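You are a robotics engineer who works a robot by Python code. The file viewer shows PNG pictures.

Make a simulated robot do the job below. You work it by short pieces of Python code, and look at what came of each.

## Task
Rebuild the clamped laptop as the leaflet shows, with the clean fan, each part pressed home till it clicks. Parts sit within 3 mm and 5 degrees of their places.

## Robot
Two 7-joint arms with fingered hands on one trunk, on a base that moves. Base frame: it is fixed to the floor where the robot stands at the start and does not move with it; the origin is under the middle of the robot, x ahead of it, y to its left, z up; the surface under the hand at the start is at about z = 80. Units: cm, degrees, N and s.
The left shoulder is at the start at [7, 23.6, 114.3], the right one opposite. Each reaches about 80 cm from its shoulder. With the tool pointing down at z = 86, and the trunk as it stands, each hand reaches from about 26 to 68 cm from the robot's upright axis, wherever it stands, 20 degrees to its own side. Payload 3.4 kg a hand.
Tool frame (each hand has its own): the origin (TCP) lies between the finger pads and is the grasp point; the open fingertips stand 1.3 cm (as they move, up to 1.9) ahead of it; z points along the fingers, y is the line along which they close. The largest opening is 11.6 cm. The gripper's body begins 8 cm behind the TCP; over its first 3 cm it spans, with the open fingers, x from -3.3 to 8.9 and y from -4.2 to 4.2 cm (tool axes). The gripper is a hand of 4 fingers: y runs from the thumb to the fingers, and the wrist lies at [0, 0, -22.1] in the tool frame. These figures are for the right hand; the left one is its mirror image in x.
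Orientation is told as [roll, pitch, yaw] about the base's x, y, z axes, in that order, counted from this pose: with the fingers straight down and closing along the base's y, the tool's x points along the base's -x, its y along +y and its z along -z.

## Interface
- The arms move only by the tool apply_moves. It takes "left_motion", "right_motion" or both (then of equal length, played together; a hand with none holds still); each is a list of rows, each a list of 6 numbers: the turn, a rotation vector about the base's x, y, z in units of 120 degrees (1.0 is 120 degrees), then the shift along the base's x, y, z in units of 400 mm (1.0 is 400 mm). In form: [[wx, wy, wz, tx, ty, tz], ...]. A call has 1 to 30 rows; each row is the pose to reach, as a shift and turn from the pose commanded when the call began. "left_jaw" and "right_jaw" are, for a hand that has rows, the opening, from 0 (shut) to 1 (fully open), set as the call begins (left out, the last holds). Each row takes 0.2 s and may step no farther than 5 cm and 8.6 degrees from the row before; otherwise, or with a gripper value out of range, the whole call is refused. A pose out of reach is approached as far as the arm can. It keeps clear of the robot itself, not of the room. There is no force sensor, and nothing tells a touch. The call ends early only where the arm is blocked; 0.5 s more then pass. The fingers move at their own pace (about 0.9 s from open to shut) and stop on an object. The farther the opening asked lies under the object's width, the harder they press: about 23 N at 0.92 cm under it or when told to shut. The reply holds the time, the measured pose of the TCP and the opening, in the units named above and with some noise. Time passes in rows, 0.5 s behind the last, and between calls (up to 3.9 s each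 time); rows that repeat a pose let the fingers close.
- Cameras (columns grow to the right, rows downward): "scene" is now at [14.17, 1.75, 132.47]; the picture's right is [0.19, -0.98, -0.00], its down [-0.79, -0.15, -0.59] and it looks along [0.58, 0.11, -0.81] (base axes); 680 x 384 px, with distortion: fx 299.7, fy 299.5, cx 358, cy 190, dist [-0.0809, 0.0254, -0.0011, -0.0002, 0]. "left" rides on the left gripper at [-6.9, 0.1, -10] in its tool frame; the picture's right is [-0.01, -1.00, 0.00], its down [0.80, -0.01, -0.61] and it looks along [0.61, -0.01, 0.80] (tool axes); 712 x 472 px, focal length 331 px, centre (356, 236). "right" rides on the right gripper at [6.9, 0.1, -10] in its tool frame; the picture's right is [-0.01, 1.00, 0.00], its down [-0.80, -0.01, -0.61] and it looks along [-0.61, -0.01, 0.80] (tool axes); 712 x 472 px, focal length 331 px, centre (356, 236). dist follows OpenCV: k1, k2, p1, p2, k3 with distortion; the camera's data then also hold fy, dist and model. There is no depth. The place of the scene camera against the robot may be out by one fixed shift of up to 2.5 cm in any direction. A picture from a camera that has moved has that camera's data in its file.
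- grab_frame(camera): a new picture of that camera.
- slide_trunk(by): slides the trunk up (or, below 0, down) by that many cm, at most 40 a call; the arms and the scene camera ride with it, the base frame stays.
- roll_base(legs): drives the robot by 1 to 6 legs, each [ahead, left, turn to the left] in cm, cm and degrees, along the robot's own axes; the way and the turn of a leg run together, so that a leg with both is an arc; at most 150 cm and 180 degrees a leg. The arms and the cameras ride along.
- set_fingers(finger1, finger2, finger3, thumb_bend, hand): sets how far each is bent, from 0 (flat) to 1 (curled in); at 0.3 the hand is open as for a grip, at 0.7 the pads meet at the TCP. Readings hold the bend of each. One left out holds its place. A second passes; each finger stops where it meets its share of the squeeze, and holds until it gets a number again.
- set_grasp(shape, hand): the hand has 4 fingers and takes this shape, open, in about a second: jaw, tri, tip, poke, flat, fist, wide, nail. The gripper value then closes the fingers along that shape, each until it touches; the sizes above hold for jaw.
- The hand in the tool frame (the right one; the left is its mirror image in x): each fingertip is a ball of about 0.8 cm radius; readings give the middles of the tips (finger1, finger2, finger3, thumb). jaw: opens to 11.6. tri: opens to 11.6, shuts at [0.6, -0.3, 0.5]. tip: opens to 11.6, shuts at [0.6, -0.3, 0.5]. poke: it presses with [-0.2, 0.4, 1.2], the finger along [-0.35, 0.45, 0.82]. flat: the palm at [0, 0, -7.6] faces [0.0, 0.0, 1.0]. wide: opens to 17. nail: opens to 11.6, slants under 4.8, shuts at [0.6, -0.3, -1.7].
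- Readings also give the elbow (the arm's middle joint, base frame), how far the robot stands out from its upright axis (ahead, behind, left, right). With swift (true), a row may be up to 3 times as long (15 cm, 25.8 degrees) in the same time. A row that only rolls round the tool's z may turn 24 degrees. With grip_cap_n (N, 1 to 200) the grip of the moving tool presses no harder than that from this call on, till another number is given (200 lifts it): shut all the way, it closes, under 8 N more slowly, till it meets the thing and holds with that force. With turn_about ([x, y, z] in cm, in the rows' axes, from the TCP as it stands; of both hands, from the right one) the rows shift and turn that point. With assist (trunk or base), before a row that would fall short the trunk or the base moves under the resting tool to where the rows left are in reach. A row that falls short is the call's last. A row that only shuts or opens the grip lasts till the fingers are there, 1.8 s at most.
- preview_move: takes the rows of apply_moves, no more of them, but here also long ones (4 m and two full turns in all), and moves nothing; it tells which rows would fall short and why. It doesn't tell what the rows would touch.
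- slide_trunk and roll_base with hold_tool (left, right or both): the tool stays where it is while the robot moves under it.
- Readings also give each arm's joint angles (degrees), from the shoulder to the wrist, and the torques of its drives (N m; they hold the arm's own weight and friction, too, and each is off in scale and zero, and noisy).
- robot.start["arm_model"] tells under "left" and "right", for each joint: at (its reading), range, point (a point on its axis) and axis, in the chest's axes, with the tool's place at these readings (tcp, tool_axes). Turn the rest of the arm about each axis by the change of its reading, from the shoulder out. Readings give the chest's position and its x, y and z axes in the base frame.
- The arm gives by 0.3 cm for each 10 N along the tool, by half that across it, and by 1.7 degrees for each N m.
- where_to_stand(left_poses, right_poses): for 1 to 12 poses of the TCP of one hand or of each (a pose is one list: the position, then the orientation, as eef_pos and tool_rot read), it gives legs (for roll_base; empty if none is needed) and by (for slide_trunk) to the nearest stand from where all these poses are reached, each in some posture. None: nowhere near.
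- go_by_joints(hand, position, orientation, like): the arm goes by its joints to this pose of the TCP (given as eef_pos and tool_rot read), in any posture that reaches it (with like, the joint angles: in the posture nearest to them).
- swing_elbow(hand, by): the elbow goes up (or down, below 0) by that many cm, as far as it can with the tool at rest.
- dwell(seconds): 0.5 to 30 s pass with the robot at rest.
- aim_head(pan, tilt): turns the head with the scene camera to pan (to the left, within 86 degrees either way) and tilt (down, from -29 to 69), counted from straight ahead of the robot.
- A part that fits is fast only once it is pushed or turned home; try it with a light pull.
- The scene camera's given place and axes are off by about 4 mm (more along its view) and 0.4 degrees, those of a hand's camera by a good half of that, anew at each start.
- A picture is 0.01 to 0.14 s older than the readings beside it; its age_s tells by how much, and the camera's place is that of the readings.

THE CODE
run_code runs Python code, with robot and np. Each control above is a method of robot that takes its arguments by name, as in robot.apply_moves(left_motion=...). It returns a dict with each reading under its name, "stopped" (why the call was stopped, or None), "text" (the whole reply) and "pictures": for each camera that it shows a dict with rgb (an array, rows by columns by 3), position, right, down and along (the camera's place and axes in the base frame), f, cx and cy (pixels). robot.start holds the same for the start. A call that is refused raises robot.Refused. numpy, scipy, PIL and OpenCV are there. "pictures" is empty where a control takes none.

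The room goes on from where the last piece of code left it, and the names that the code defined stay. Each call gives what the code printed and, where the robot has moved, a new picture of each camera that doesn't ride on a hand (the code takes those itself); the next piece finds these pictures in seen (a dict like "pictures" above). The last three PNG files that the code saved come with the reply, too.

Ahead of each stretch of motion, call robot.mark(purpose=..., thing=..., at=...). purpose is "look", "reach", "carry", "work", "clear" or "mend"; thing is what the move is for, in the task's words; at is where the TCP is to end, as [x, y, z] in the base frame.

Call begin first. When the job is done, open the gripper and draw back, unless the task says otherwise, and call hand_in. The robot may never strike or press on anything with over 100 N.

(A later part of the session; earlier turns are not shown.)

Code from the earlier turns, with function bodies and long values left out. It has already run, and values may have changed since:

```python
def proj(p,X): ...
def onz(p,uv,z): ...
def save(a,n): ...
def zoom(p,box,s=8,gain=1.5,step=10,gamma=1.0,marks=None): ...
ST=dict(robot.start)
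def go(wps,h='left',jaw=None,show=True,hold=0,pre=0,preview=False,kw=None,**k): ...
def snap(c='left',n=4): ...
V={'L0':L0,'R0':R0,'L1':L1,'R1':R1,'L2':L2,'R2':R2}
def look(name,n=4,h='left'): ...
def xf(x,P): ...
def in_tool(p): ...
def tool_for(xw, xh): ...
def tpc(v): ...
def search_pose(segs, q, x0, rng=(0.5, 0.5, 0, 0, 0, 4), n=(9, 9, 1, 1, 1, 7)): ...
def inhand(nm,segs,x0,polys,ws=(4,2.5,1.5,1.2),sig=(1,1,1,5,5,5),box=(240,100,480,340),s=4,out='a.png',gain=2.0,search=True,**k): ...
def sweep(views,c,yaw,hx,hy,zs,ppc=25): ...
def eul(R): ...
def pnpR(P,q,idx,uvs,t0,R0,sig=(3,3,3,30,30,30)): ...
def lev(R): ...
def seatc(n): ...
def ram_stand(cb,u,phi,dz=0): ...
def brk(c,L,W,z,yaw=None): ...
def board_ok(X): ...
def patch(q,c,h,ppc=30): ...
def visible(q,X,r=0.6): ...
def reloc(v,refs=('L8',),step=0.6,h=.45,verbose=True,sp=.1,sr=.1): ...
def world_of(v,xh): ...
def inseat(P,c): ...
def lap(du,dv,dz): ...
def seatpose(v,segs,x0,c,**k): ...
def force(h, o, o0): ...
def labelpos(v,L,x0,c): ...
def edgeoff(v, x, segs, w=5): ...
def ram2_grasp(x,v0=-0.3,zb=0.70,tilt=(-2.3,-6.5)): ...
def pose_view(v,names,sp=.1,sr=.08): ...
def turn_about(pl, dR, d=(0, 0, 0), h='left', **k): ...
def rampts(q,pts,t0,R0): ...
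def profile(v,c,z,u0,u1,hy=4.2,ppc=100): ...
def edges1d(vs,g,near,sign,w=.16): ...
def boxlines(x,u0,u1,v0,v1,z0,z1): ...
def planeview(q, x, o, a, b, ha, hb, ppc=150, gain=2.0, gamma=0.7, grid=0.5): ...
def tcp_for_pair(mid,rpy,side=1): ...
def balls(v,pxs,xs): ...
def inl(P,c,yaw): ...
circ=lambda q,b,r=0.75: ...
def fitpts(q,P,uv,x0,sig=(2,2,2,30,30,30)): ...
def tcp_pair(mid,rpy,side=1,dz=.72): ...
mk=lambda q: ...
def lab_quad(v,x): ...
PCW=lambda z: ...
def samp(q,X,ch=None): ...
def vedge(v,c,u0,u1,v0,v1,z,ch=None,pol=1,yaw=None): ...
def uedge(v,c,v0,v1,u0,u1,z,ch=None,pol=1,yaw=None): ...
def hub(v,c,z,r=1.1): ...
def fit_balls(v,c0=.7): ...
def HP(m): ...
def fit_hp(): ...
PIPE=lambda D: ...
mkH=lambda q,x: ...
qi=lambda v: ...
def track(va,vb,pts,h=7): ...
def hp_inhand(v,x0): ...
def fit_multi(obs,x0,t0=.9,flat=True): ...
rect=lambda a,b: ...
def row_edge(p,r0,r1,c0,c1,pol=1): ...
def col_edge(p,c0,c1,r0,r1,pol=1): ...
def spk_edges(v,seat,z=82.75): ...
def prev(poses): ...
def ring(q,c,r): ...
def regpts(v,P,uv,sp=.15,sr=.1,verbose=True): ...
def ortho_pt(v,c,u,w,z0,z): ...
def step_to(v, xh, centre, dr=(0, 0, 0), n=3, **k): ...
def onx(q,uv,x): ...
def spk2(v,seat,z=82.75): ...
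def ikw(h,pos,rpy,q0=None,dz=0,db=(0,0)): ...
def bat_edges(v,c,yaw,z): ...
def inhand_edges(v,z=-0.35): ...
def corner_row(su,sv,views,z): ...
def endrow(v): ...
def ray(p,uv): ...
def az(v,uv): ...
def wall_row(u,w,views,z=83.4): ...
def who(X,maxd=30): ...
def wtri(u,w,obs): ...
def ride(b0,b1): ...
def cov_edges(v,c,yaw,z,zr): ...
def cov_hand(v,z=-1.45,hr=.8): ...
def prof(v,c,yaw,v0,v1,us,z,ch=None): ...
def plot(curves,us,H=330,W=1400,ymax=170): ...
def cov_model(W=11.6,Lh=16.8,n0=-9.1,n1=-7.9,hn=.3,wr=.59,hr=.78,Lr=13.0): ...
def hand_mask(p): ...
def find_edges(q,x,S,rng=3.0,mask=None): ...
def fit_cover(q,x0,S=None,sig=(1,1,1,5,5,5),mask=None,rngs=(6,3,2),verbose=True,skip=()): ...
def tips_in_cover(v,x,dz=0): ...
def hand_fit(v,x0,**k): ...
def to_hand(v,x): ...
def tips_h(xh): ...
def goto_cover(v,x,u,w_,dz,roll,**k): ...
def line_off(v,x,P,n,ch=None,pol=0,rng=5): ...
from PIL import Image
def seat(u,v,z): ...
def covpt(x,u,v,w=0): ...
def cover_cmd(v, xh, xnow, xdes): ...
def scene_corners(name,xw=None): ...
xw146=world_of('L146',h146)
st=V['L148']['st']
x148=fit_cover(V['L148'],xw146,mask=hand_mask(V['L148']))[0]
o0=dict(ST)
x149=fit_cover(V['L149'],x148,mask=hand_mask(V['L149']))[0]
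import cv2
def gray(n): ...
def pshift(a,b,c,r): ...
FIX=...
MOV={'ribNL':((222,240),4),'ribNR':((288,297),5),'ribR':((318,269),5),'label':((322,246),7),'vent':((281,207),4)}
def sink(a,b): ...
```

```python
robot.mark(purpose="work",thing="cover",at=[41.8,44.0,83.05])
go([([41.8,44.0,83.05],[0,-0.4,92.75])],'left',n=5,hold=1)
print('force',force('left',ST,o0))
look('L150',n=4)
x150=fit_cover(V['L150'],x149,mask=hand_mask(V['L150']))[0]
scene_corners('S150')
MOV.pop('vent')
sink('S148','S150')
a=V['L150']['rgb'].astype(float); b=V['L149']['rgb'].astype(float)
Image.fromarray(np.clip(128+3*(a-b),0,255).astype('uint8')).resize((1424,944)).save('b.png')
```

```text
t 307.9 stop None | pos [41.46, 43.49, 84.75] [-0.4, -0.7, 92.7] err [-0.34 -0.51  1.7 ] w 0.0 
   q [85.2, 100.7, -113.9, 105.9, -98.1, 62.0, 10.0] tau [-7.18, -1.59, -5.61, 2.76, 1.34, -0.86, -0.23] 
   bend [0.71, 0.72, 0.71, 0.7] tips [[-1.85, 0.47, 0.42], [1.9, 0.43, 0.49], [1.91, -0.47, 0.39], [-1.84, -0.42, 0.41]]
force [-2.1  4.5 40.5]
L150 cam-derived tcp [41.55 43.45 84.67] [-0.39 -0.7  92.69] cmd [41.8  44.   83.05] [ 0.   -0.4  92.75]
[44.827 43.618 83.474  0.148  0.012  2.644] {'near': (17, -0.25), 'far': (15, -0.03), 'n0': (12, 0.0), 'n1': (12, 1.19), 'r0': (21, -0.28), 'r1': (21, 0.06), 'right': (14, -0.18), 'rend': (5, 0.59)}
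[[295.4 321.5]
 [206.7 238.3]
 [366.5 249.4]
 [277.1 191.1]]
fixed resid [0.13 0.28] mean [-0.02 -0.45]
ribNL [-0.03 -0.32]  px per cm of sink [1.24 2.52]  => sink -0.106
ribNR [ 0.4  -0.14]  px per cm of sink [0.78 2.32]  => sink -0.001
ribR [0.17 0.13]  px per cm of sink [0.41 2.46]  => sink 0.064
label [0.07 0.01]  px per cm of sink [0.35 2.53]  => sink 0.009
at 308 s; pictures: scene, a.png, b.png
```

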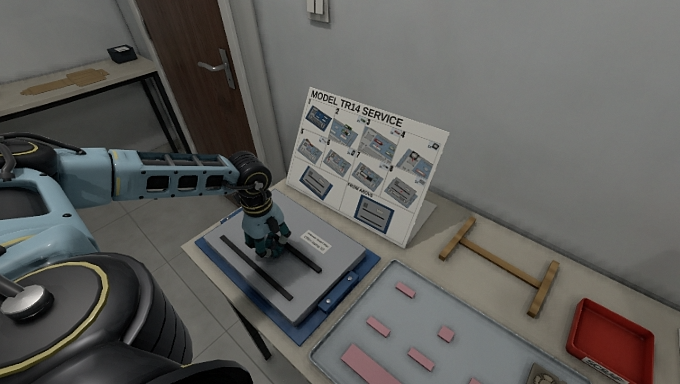

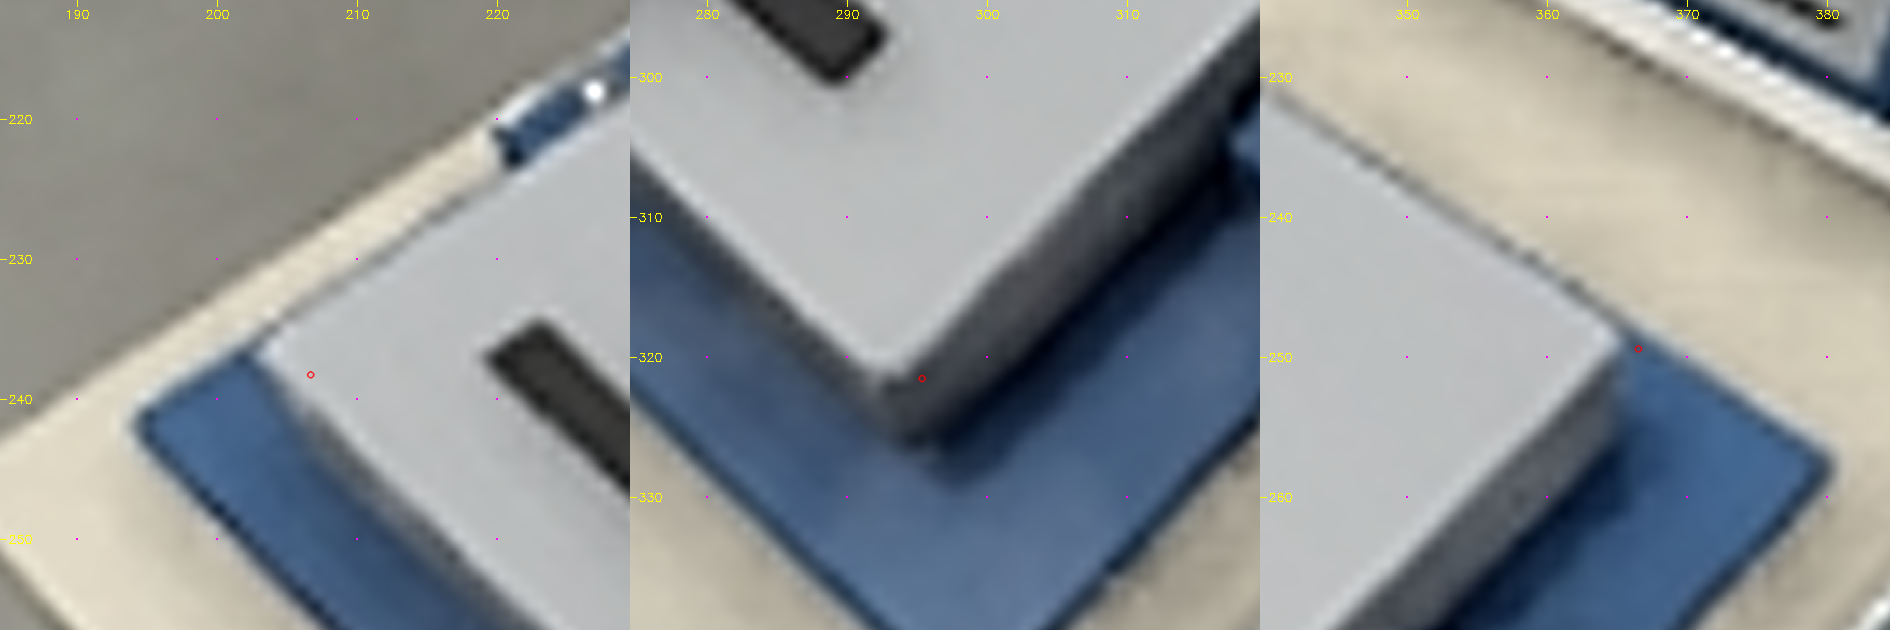

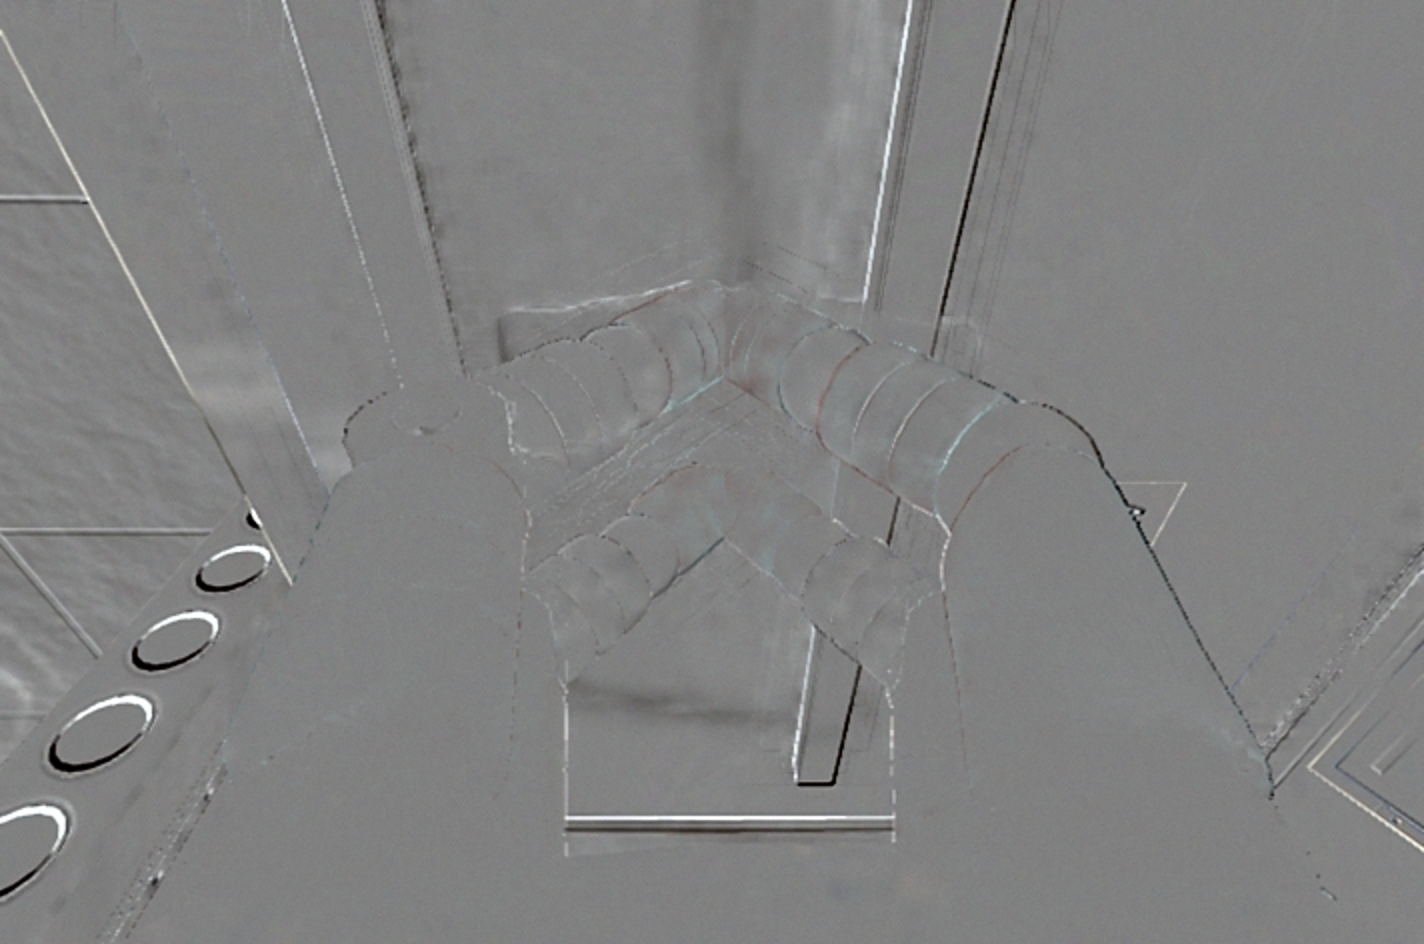

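```python
robot.mark(purpose="clear",thing="cover",at=[42.3,44.0,85.9])
go([([41.8,44.0,84.9],[0,-0.4,92.75]),([42.3,44.0,85.9],[0,-0.4,92.75])],'left',n=6)
look('L151',n=6)
x151=fit_cover(V['L151'],x148,mask=hand_mask(V['L151']))[0]
scene_corners('S151')
sink('S148','S151')
a=V['L151']['rgb'].astype(float); b=V['L148']['rgb'].astype(float)
Image.fromarray(np.clip(128+3*(a-b),0,255).astype('uint8')).resize((1424,944)).save('b.png')
d=np.clip(128+4*(V['S151']['rgb'].astype(float)-V['S148']['rgb'].astype(float)),0,255).astype('uint8')
Image.fromarray(d[170:355,175:395]).resize((1320,1110),Image.BICUBIC).save('c.png')
```

```text
t 309.5 stop None | pos [42.03, 43.73, 86.06] [-0.1, 0.0, 92.7] err [-0.27 -0.27  0.16] w 0.0 
   q [86.3, 102.2, -111.3, 107.4, -97.1, 66.0, 9.5] tau [2.11, 0.38, 6.05, 1.61, 0.24, -0.09, -0.27] 
   bend [0.71, 0.72, 0.71, 0.7] tips [[-1.87, 0.48, 0.42], [1.9, 0.43, 0.49], [1.91, -0.47, 0.39], [-1.84, -0.4, 0.4]]
L151 cam-derived tcp [42.06 43.55 86.1 ] [-0.05 -0.07 92.76] cmd [42.3 44.  85.9] [ 0.   -0.4  92.75]
[44.814 43.614 83.541  0.017 -0.034  2.691] {'near': (18, -0.16), 'far': (19, 0.02), 'n0': (13, -0.07), 'n1': (13, 1.15), 'r0': (22, -0.09), 'r1': (24, -0.01), 'right': (19, 0.14), 'rend': (5, -0.09)}
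[[294.9 322.4]
 [205.4 237.9]
 [366.8 249.3]
 [276.5 190.2]]
fixed resid [0.05 0.18] mean [-0.03 -0.47]
ribNL [0.05 0.18]  px per cm of sink [1.24 2.52]  => sink 0.064
ribNR [0.08 0.07]  px per cm of sink [0.78 2.32]  => sink 0.037
ribR [0.18 0.19]  px per cm of sink [0.41 2.46]  => sink 0.087
label [0.02 0.47]  px per cm of sink [0.35 2.53]  => sink 0.184
at 310 s; pictures: scene, a.png, b.png, c.png
```

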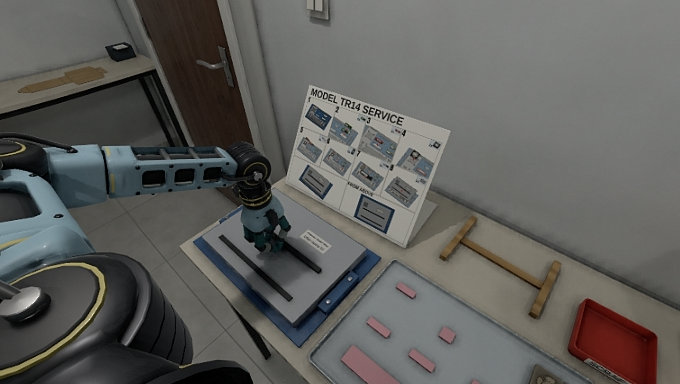

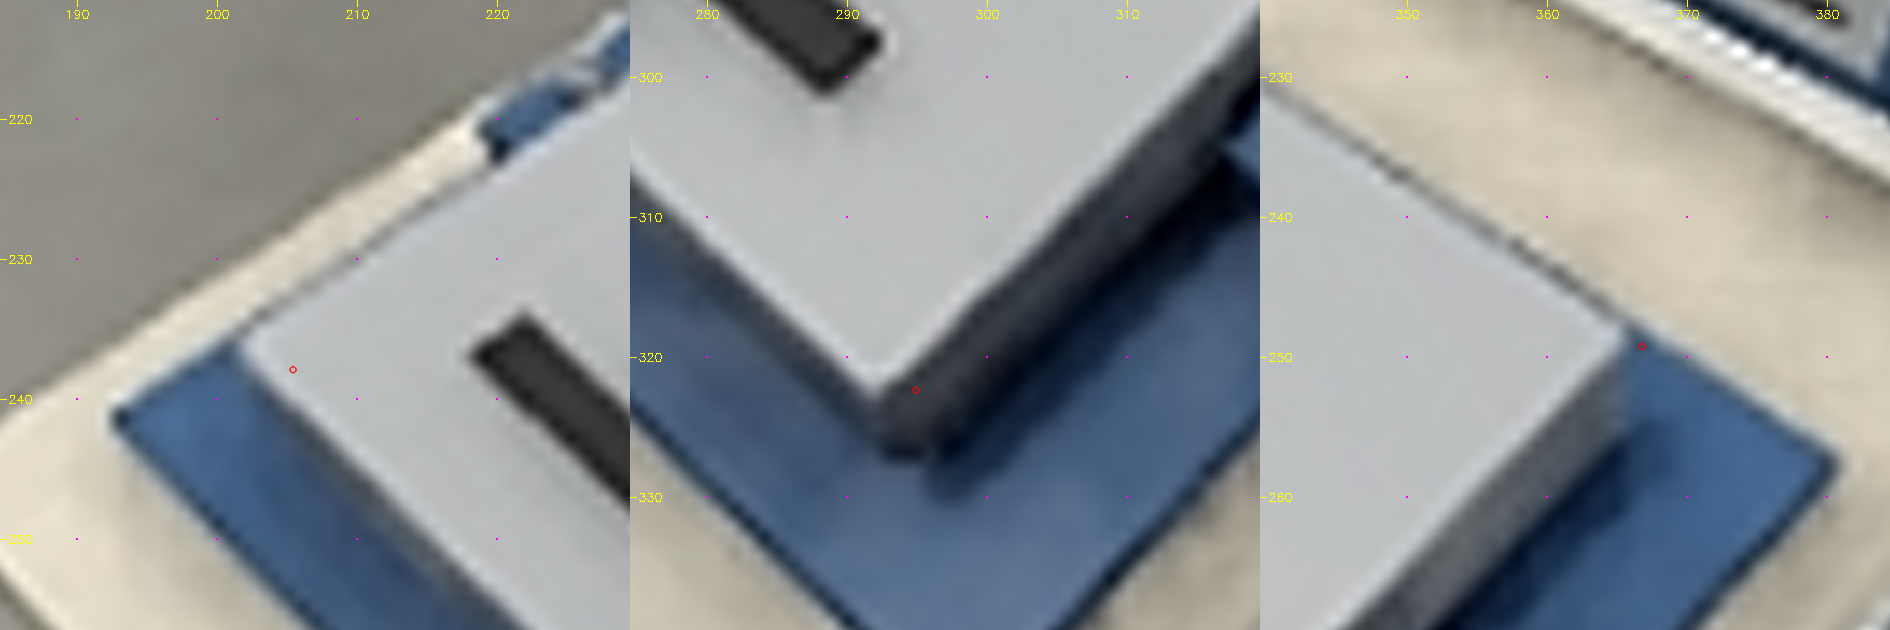

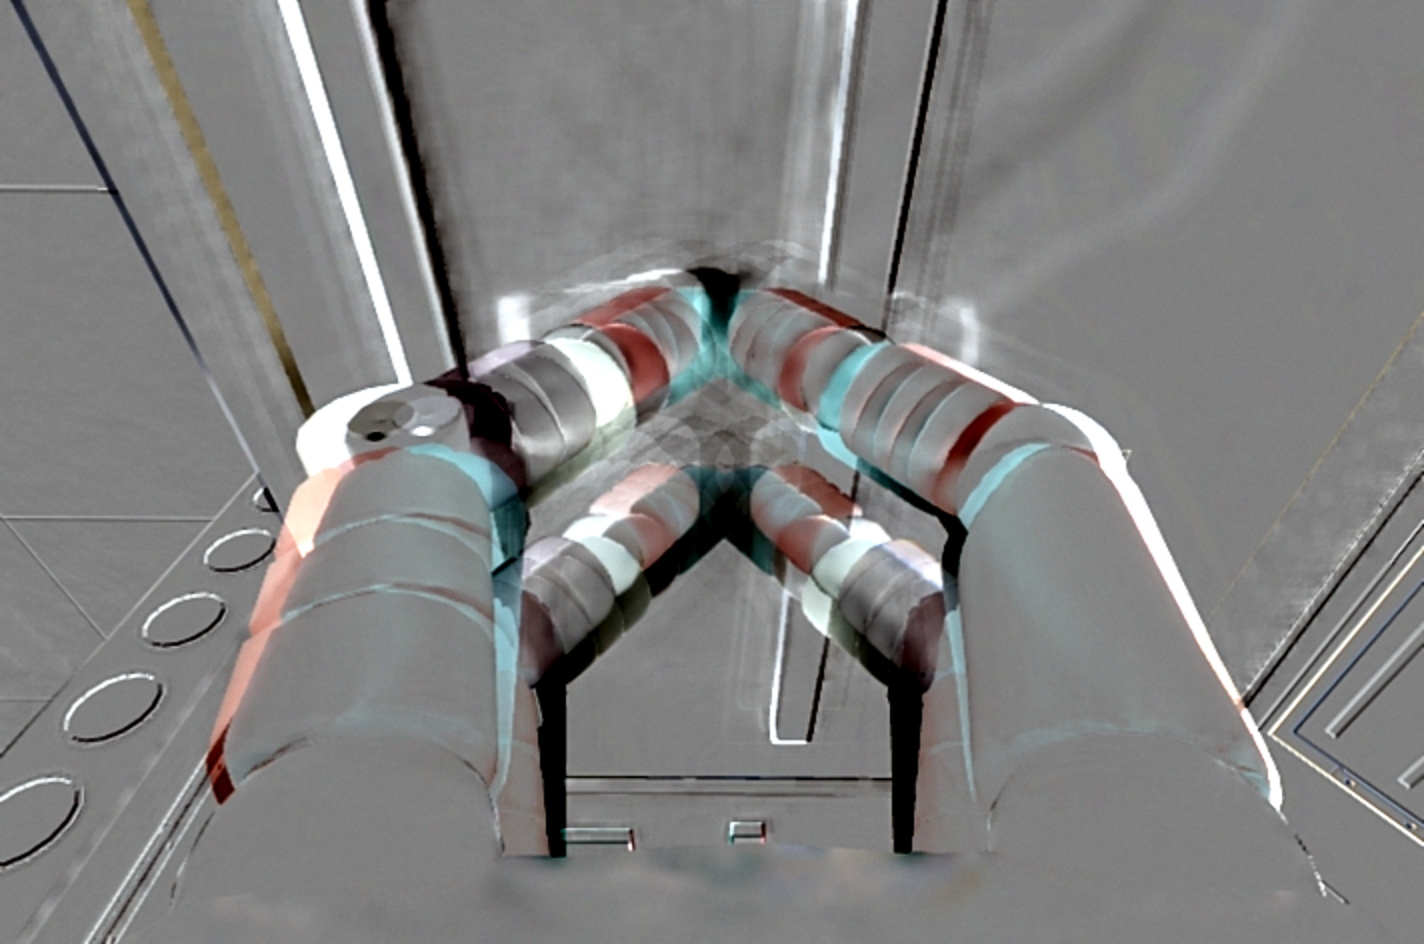

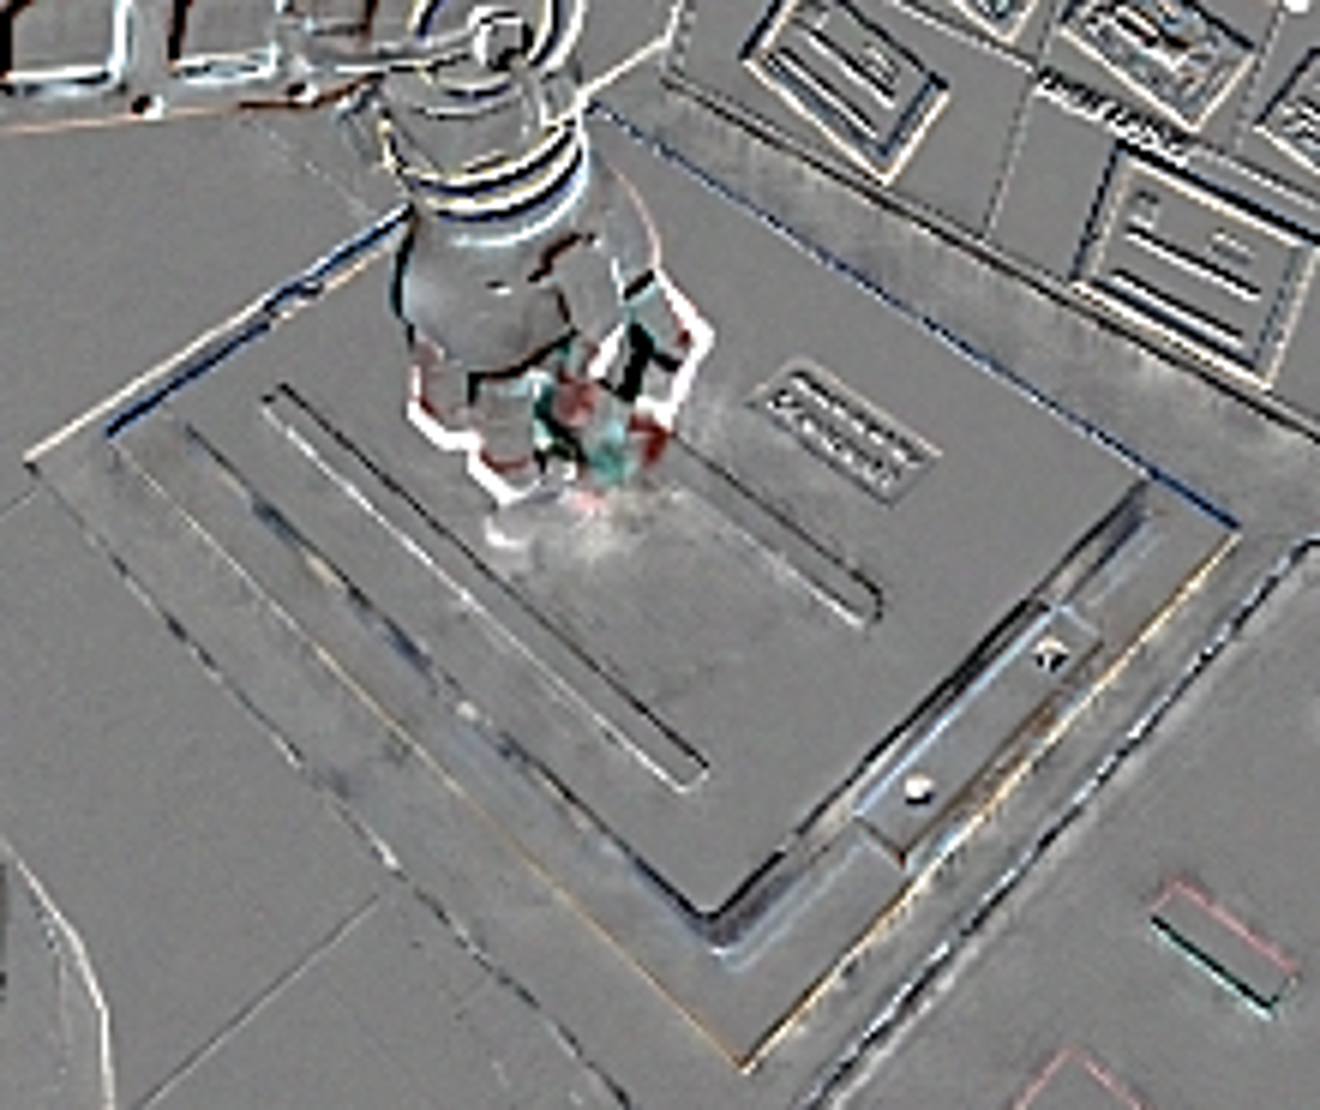

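```python
robot.mark(purpose="reach",thing="cover",at=[45.05,44.1,84.85])
go([([43.0,44.0,86.6],[0,-0.4,92.75]),([44.6,44.1,86.5],[0,-0.4,92.75]),([45.05,44.1,85.8],[0,-0.4,92.75]),([45.05,44.1,84.9],[0,-0.4,92.75])],'left',n=9,jaw=0.19)
look('L152',n=4)
x152=fit_cover(V['L152'],x151,mask=hand_mask(V['L152']))[0]
print(tips_in_cover('L152',x152))
Image.fromarray(np.clip(V['L152']['rgb'].astype(float)*1.4,0,255).astype('uint8')).resize((1424,944),Image.LANCZOS).save('b.png')
```

```text
t 311.7 stop None | pos [44.85, 43.77, 85.12] [-0.1, 0.0, 92.8] err [-0.2  -0.33  0.22] w 3.2 
   q [85.0, 95.5, -111.3, 101.3, -95.0, 64.1, 9.8] tau [2.46, 1.22, 5.87, 2.02, 0.07, -0.22, -0.21] 
   bend [0.59, 0.59, 0.59, 0.59] tips [[-1.91, 2.38, 0.43], [1.9, 2.39, 0.53], [1.94, -2.44, 0.44], [-1.84, -2.42, 0.54]]
L152 cam-derived tcp [44.83 43.63 85.1 ] [ 0.01 -0.01 92.75] cmd [45.05 44.1  84.9 ] [ 0.   -0.4  92.75]
[44.797 43.613 83.556  0.032 -0.073  2.616] {'near': (14, -0.21), 'far': (13, 0.12), 'n0': (13, 0.02), 'n1': (13, 1.11), 'r0': (36, 0.94), 'r1': (37, -0.82), 'right': (13, -0.26), 'rend': (5, 0.68)}
[[-2.34  1.92  1.12]
 [-2.35 -1.89  1.02]
 [ 2.49 -1.91  1.1 ]
 [ 2.46  1.87  1.  ]]
at 312 s; pictures: scene, b.png
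```

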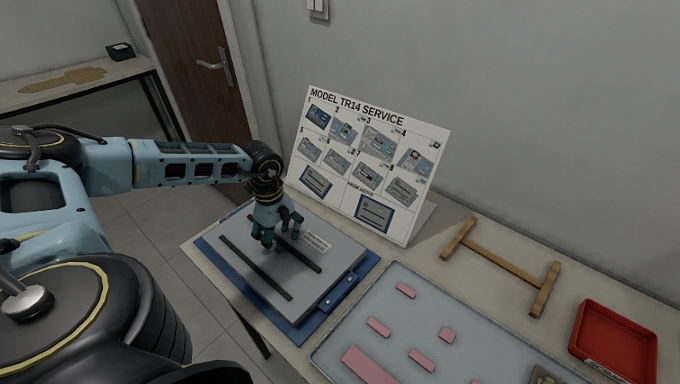

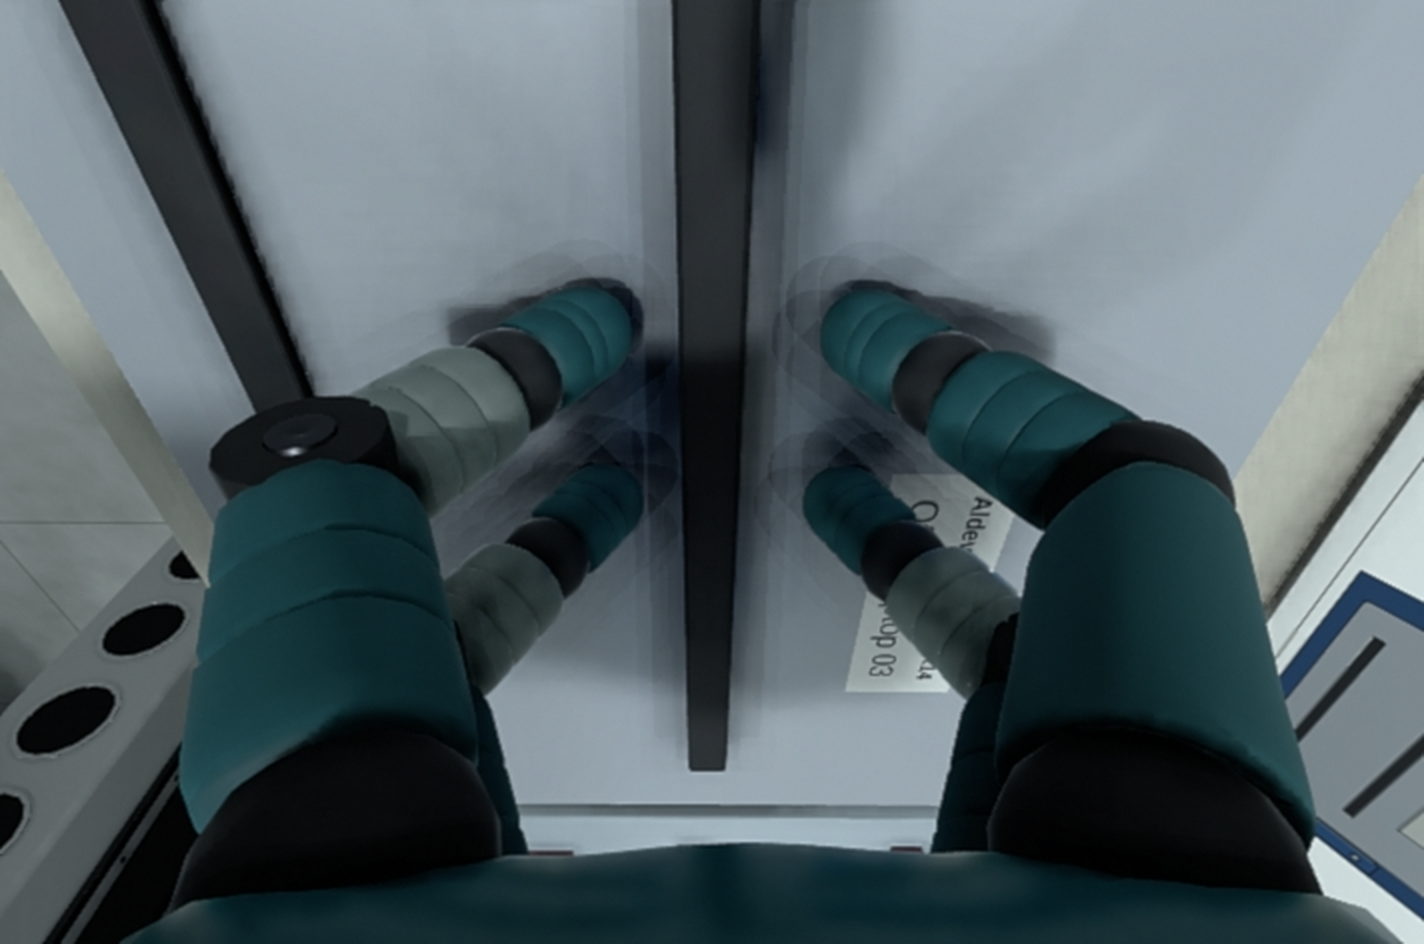

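```python
robot.mark(purpose="work",thing="cover",at=[44.85,44.1,85.2])
go([([44.85,44.1,84.7],[0,-0.4,92.75])],'left',n=2,jaw=0.0,hold=6,kw={'grip_cap_n':10})
o1=dict(ST)
look('L153',n=4)
x153=fit_cover(V['L153'],x152,mask=hand_mask(V['L153']))[0]
print(tips_in_cover('L153',x153))
V['S153']=snap('scene',n=8)
if ST['left_width']<1.5:
    go([([44.85,44.1,85.2],[0,-0.4,92.75])],'left',n=3)
    print('force',force('left',ST,o1))
    look('L154',n=4)
    x154=fit_cover(V['L154'],x153,mask=hand_mask(V['L154']))[0]
    print(tips_in_cover('L154',x154))
    scene_corners('S154'); sink('S153','S154')
    a=V['L154']['rgb'].astype(float); b=V['L153']['rgb'].astype(float)
    Image.fromarray(np.clip(128+3*(a-b),0,255).astype('uint8')).resize((1424,944)).save('b.png')
```

```text
t 313.6 stop None | pos [44.54, 43.76, 84.95] [-0.1, 0.0, 92.7] err [-0.31 -0.34  0.25] w 0.72 
   q [84.8, 95.6, -111.5, 101.4, -95.2, 63.7, 9.7] tau [2.97, 1.15, 6.1, 1.61, 0.11, -0.15, -0.23] 
   bend [0.67, 0.67, 0.68, 0.68] tips [[-1.91, 1.15, 0.41], [1.97, 1.16, 0.37], [1.87, -1.15, 0.43], [-1.85, -1.1, 0.58]]
L153 cam-derived tcp [44.72 43.73 84.88] [-0.07  0.01 92.65] cmd [44.85 44.1  84.7 ] [ 0.   -0.4  92.75]
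[44.876 43.707 83.542  0.048 -0.084  2.569] {'near': (18, -0.13), 'far': (16, -0.04), 'n0': (16, 0.12), 'n1': (13, 1.07), 'r0': (24, 0.73), 'r1': (27, -0.46), 'right': (10, -0.2), 'rend': (5, 0.47)}
[[-1.3   1.94  0.92]
 [-1.31 -1.94  0.97]
 [ 1.   -1.84  0.9 ]
 [ 0.95  1.88  0.75]]
t 314.8 stop None | pos [44.55, 43.74, 85.42] [-0.2, 0.0, 92.7] err [-0.3  -0.36  0.22] w 0.47 
   q [85.0, 96.3, -110.8, 102.0, -95.2, 64.6, 9.6] tau [2.87, 2.06, 6.19, 1.71, 0.06, -0.1, -0.23] 
   bend [0.71, 0.71, 0.71, 0.74] tips [[-1.92, 0.64, 0.24], [1.9, 0.58, 0.14], [1.92, -0.61, 0.18], [-1.81, -0.64, 0.3]]
force [ 0.9 -0.3 -0.8]
L154 cam-derived tcp [44.62 43.72 85.52] [-0.04 -0.04 92.7 ] cmd [44.85 44.1  85.2 ] [ 0.   -0.4  92.75]
[44.786 43.703 83.654 -0.055 -0.121  2.669] {'near': (21, -0.12), 'far': (18, 0.03), 'n0': (16, -0.03), 'n1': (14, 1.33), 'r0': (22, 0.52), 'r1': (24, -0.57), 'right': (5, -0.51), 'rend': (5, 0.3)}
[[-0.81  1.94  1.63]
 [-0.74 -1.88  1.72]
 [ 0.45 -1.9   1.68]
 [ 0.47  1.83  1.57]]
[[294.9 322.4]
 [205.4 238. ]
 [366.7 249.3]
 [276.4 190.2]]
fixed resid [0.05 0.07] mean [-0.01  0.02]
ribNL [0.01 0.03]  px per cm of sink [1.24 2.53]  => sink 0.012
ribNR [0.   0.01]  px per cm of sink [0.79 2.33]  => sink 0.006
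ribR [-0.02  0.  ]  px per cm of sink [0.42 2.47]  => sink -0.001
label [ 0.11 -0.  ]  px per cm of sink [0.35 2.54]  => sink 0.005
at 315 s; pictures: scene, a.png, b.png
```

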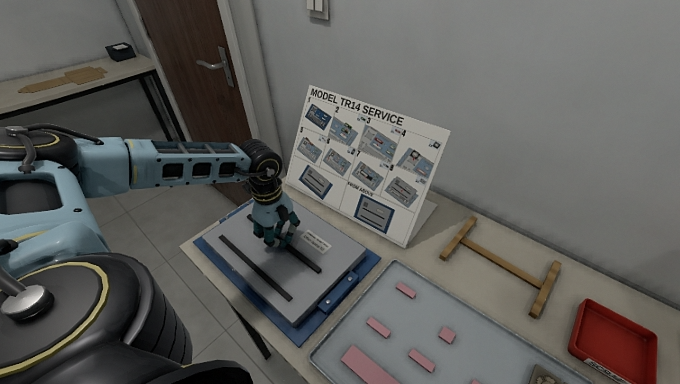

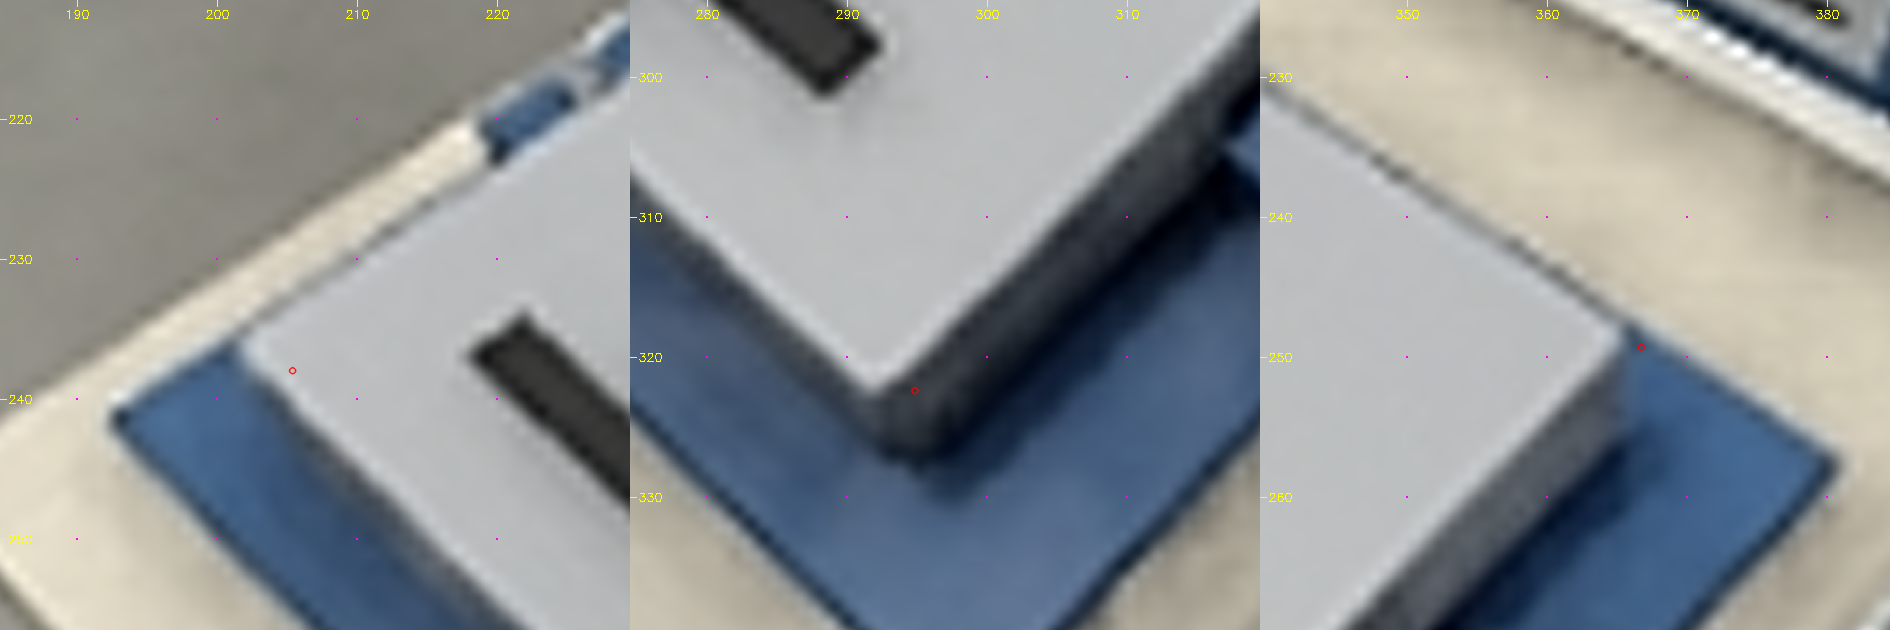

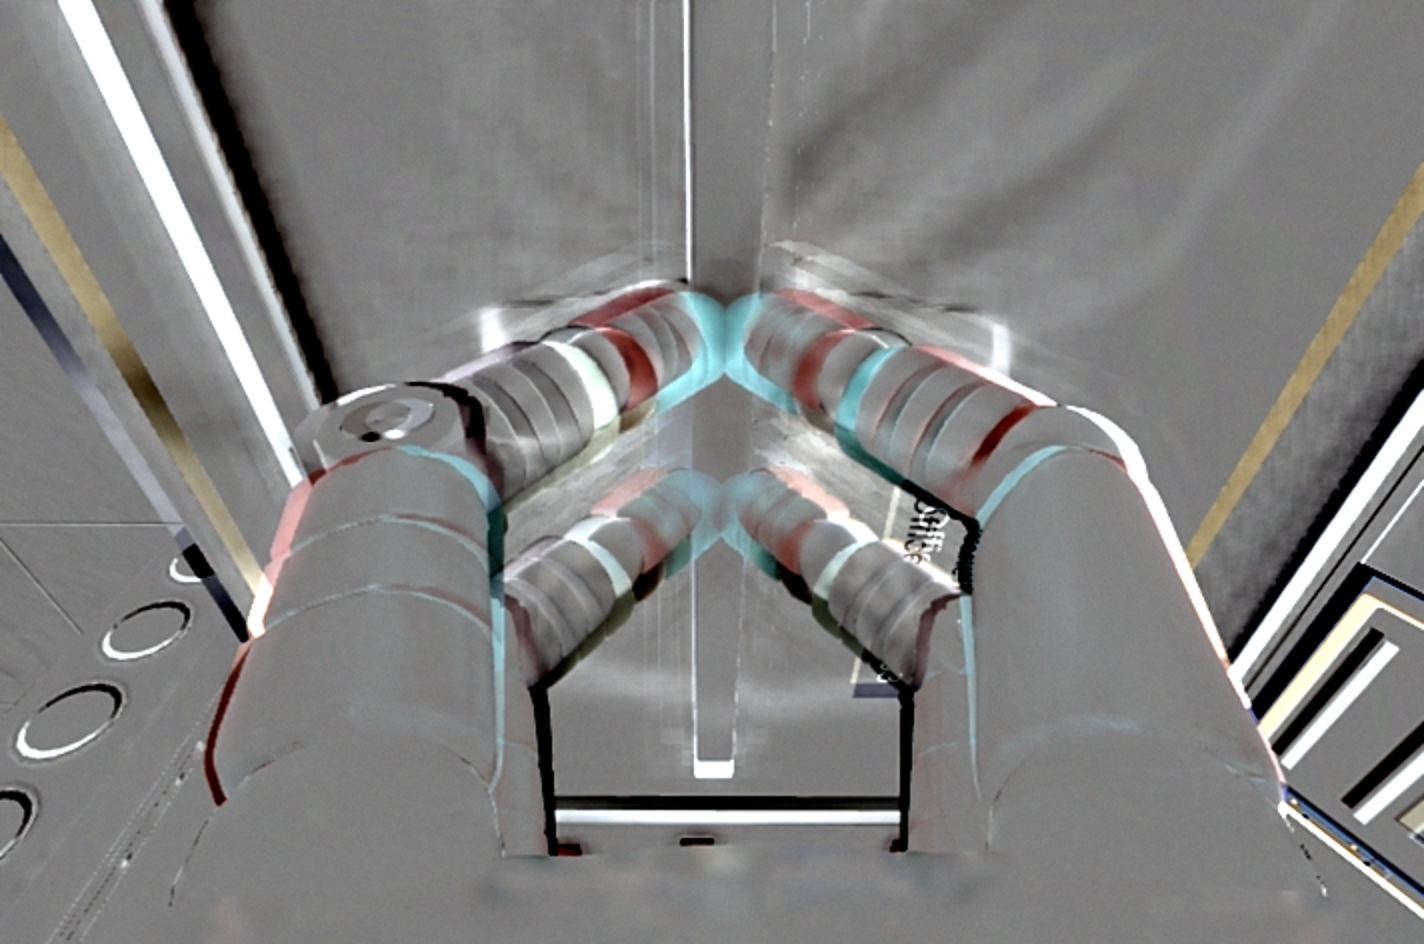

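```python
sink('S151','S154')
wpz=[([44.6,44.4,90.0],[0,-0.4,92.75]),([40.0,50.0,100.0],[0,0,92.75])]
go(wpz,'left',n=8,preview=True)
robot.mark(purpose="clear",thing="cover",at=[40.0,50.0,100.0])
go(wpz,'left',n=8,jaw=1.0,kw={'grip_cap_n':200})
look('L155',n=4)
scene_corners('S155'); sink('S151','S155')
Image.fromarray(np.clip(V['L155']['rgb'].astype(float)*1.2,0,255).astype('uint8')).resize((1424,944),Image.LANCZOS).save('b.png')
Image.fromarray(np.clip(V['S155']['rgb'].astype(float)*1.3,0,255).astype('uint8')[70:384,150:680]).resize((1590,942),Image.LANCZOS).save('c.png')
```

```text
fixed resid [0.03 0.03] mean [-0.01  0.03]
ribNL [-0.02  0.  ]  px per cm of sink [1.24 2.53]  => sink -0.002
ribNR [0.01 0.04]  px per cm of sink [0.79 2.33]  => sink 0.018
ribR [ 0.01 -0.02]  px per cm of sink [0.42 2.47]  => sink -0.008
label [-0.03  3.15]  px per cm of sink [0.35 2.54]  => sink 1.217
8 every row is in reach
left fingertips at the last pose, as now bent (base frame): [[39.1, 51.5, 99.8], [39.3, 47.7, 100.0], [40.5, 47.8, 100.0], [40.3, 51.5, 99.8]]
t 317.0 stop None | pos [39.77, 49.6, 99.97] [-0.1, 0.5, 92.8] err [-0.23 -0.4  -0.03] w 16.91 
   q [99.0, 112.1, -95.7, 104.7, -92.1, 93.4, -4.5] tau [0.58, -1.81, 7.05, 1.72, 0.16, -0.14, -0.28] 
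   bend [0.0, 0.0, 0.0, 0.0] tips [[-1.93, 9.4, -1.26], [1.81, 9.49, -1.26], [1.87, -9.32, -1.3], [-1.84, -9.46, -1.44]]
L155 cam-derived tcp [ 39.7   49.64 100.17] [-0.03  0.52 92.69] cmd [ 40.  50. 100.] [ 0.    0.   92.75]
[[295.3 322.9]
 [205.9 238.6]
 [366.9 249.9]
 [276.7 190.9]]
fixed resid [0.05 0.34] mean [0.02 0.41]
ribNL [-0.03  0.17]  px per cm of sink [1.24 2.53]  => sink 0.05
ribNR [ 0.03 -0.01]  px per cm of sink [0.79 2.33]  => sink -0.001
ribR [-0.01 -0.12]  px per cm of sink [0.42 2.47]  => sink -0.046
label [-0.01  0.12]  px per cm of sink [0.35 2.54]  => sink 0.045
at 317 s; pictures: scene, a.png, b.png, c.png
```

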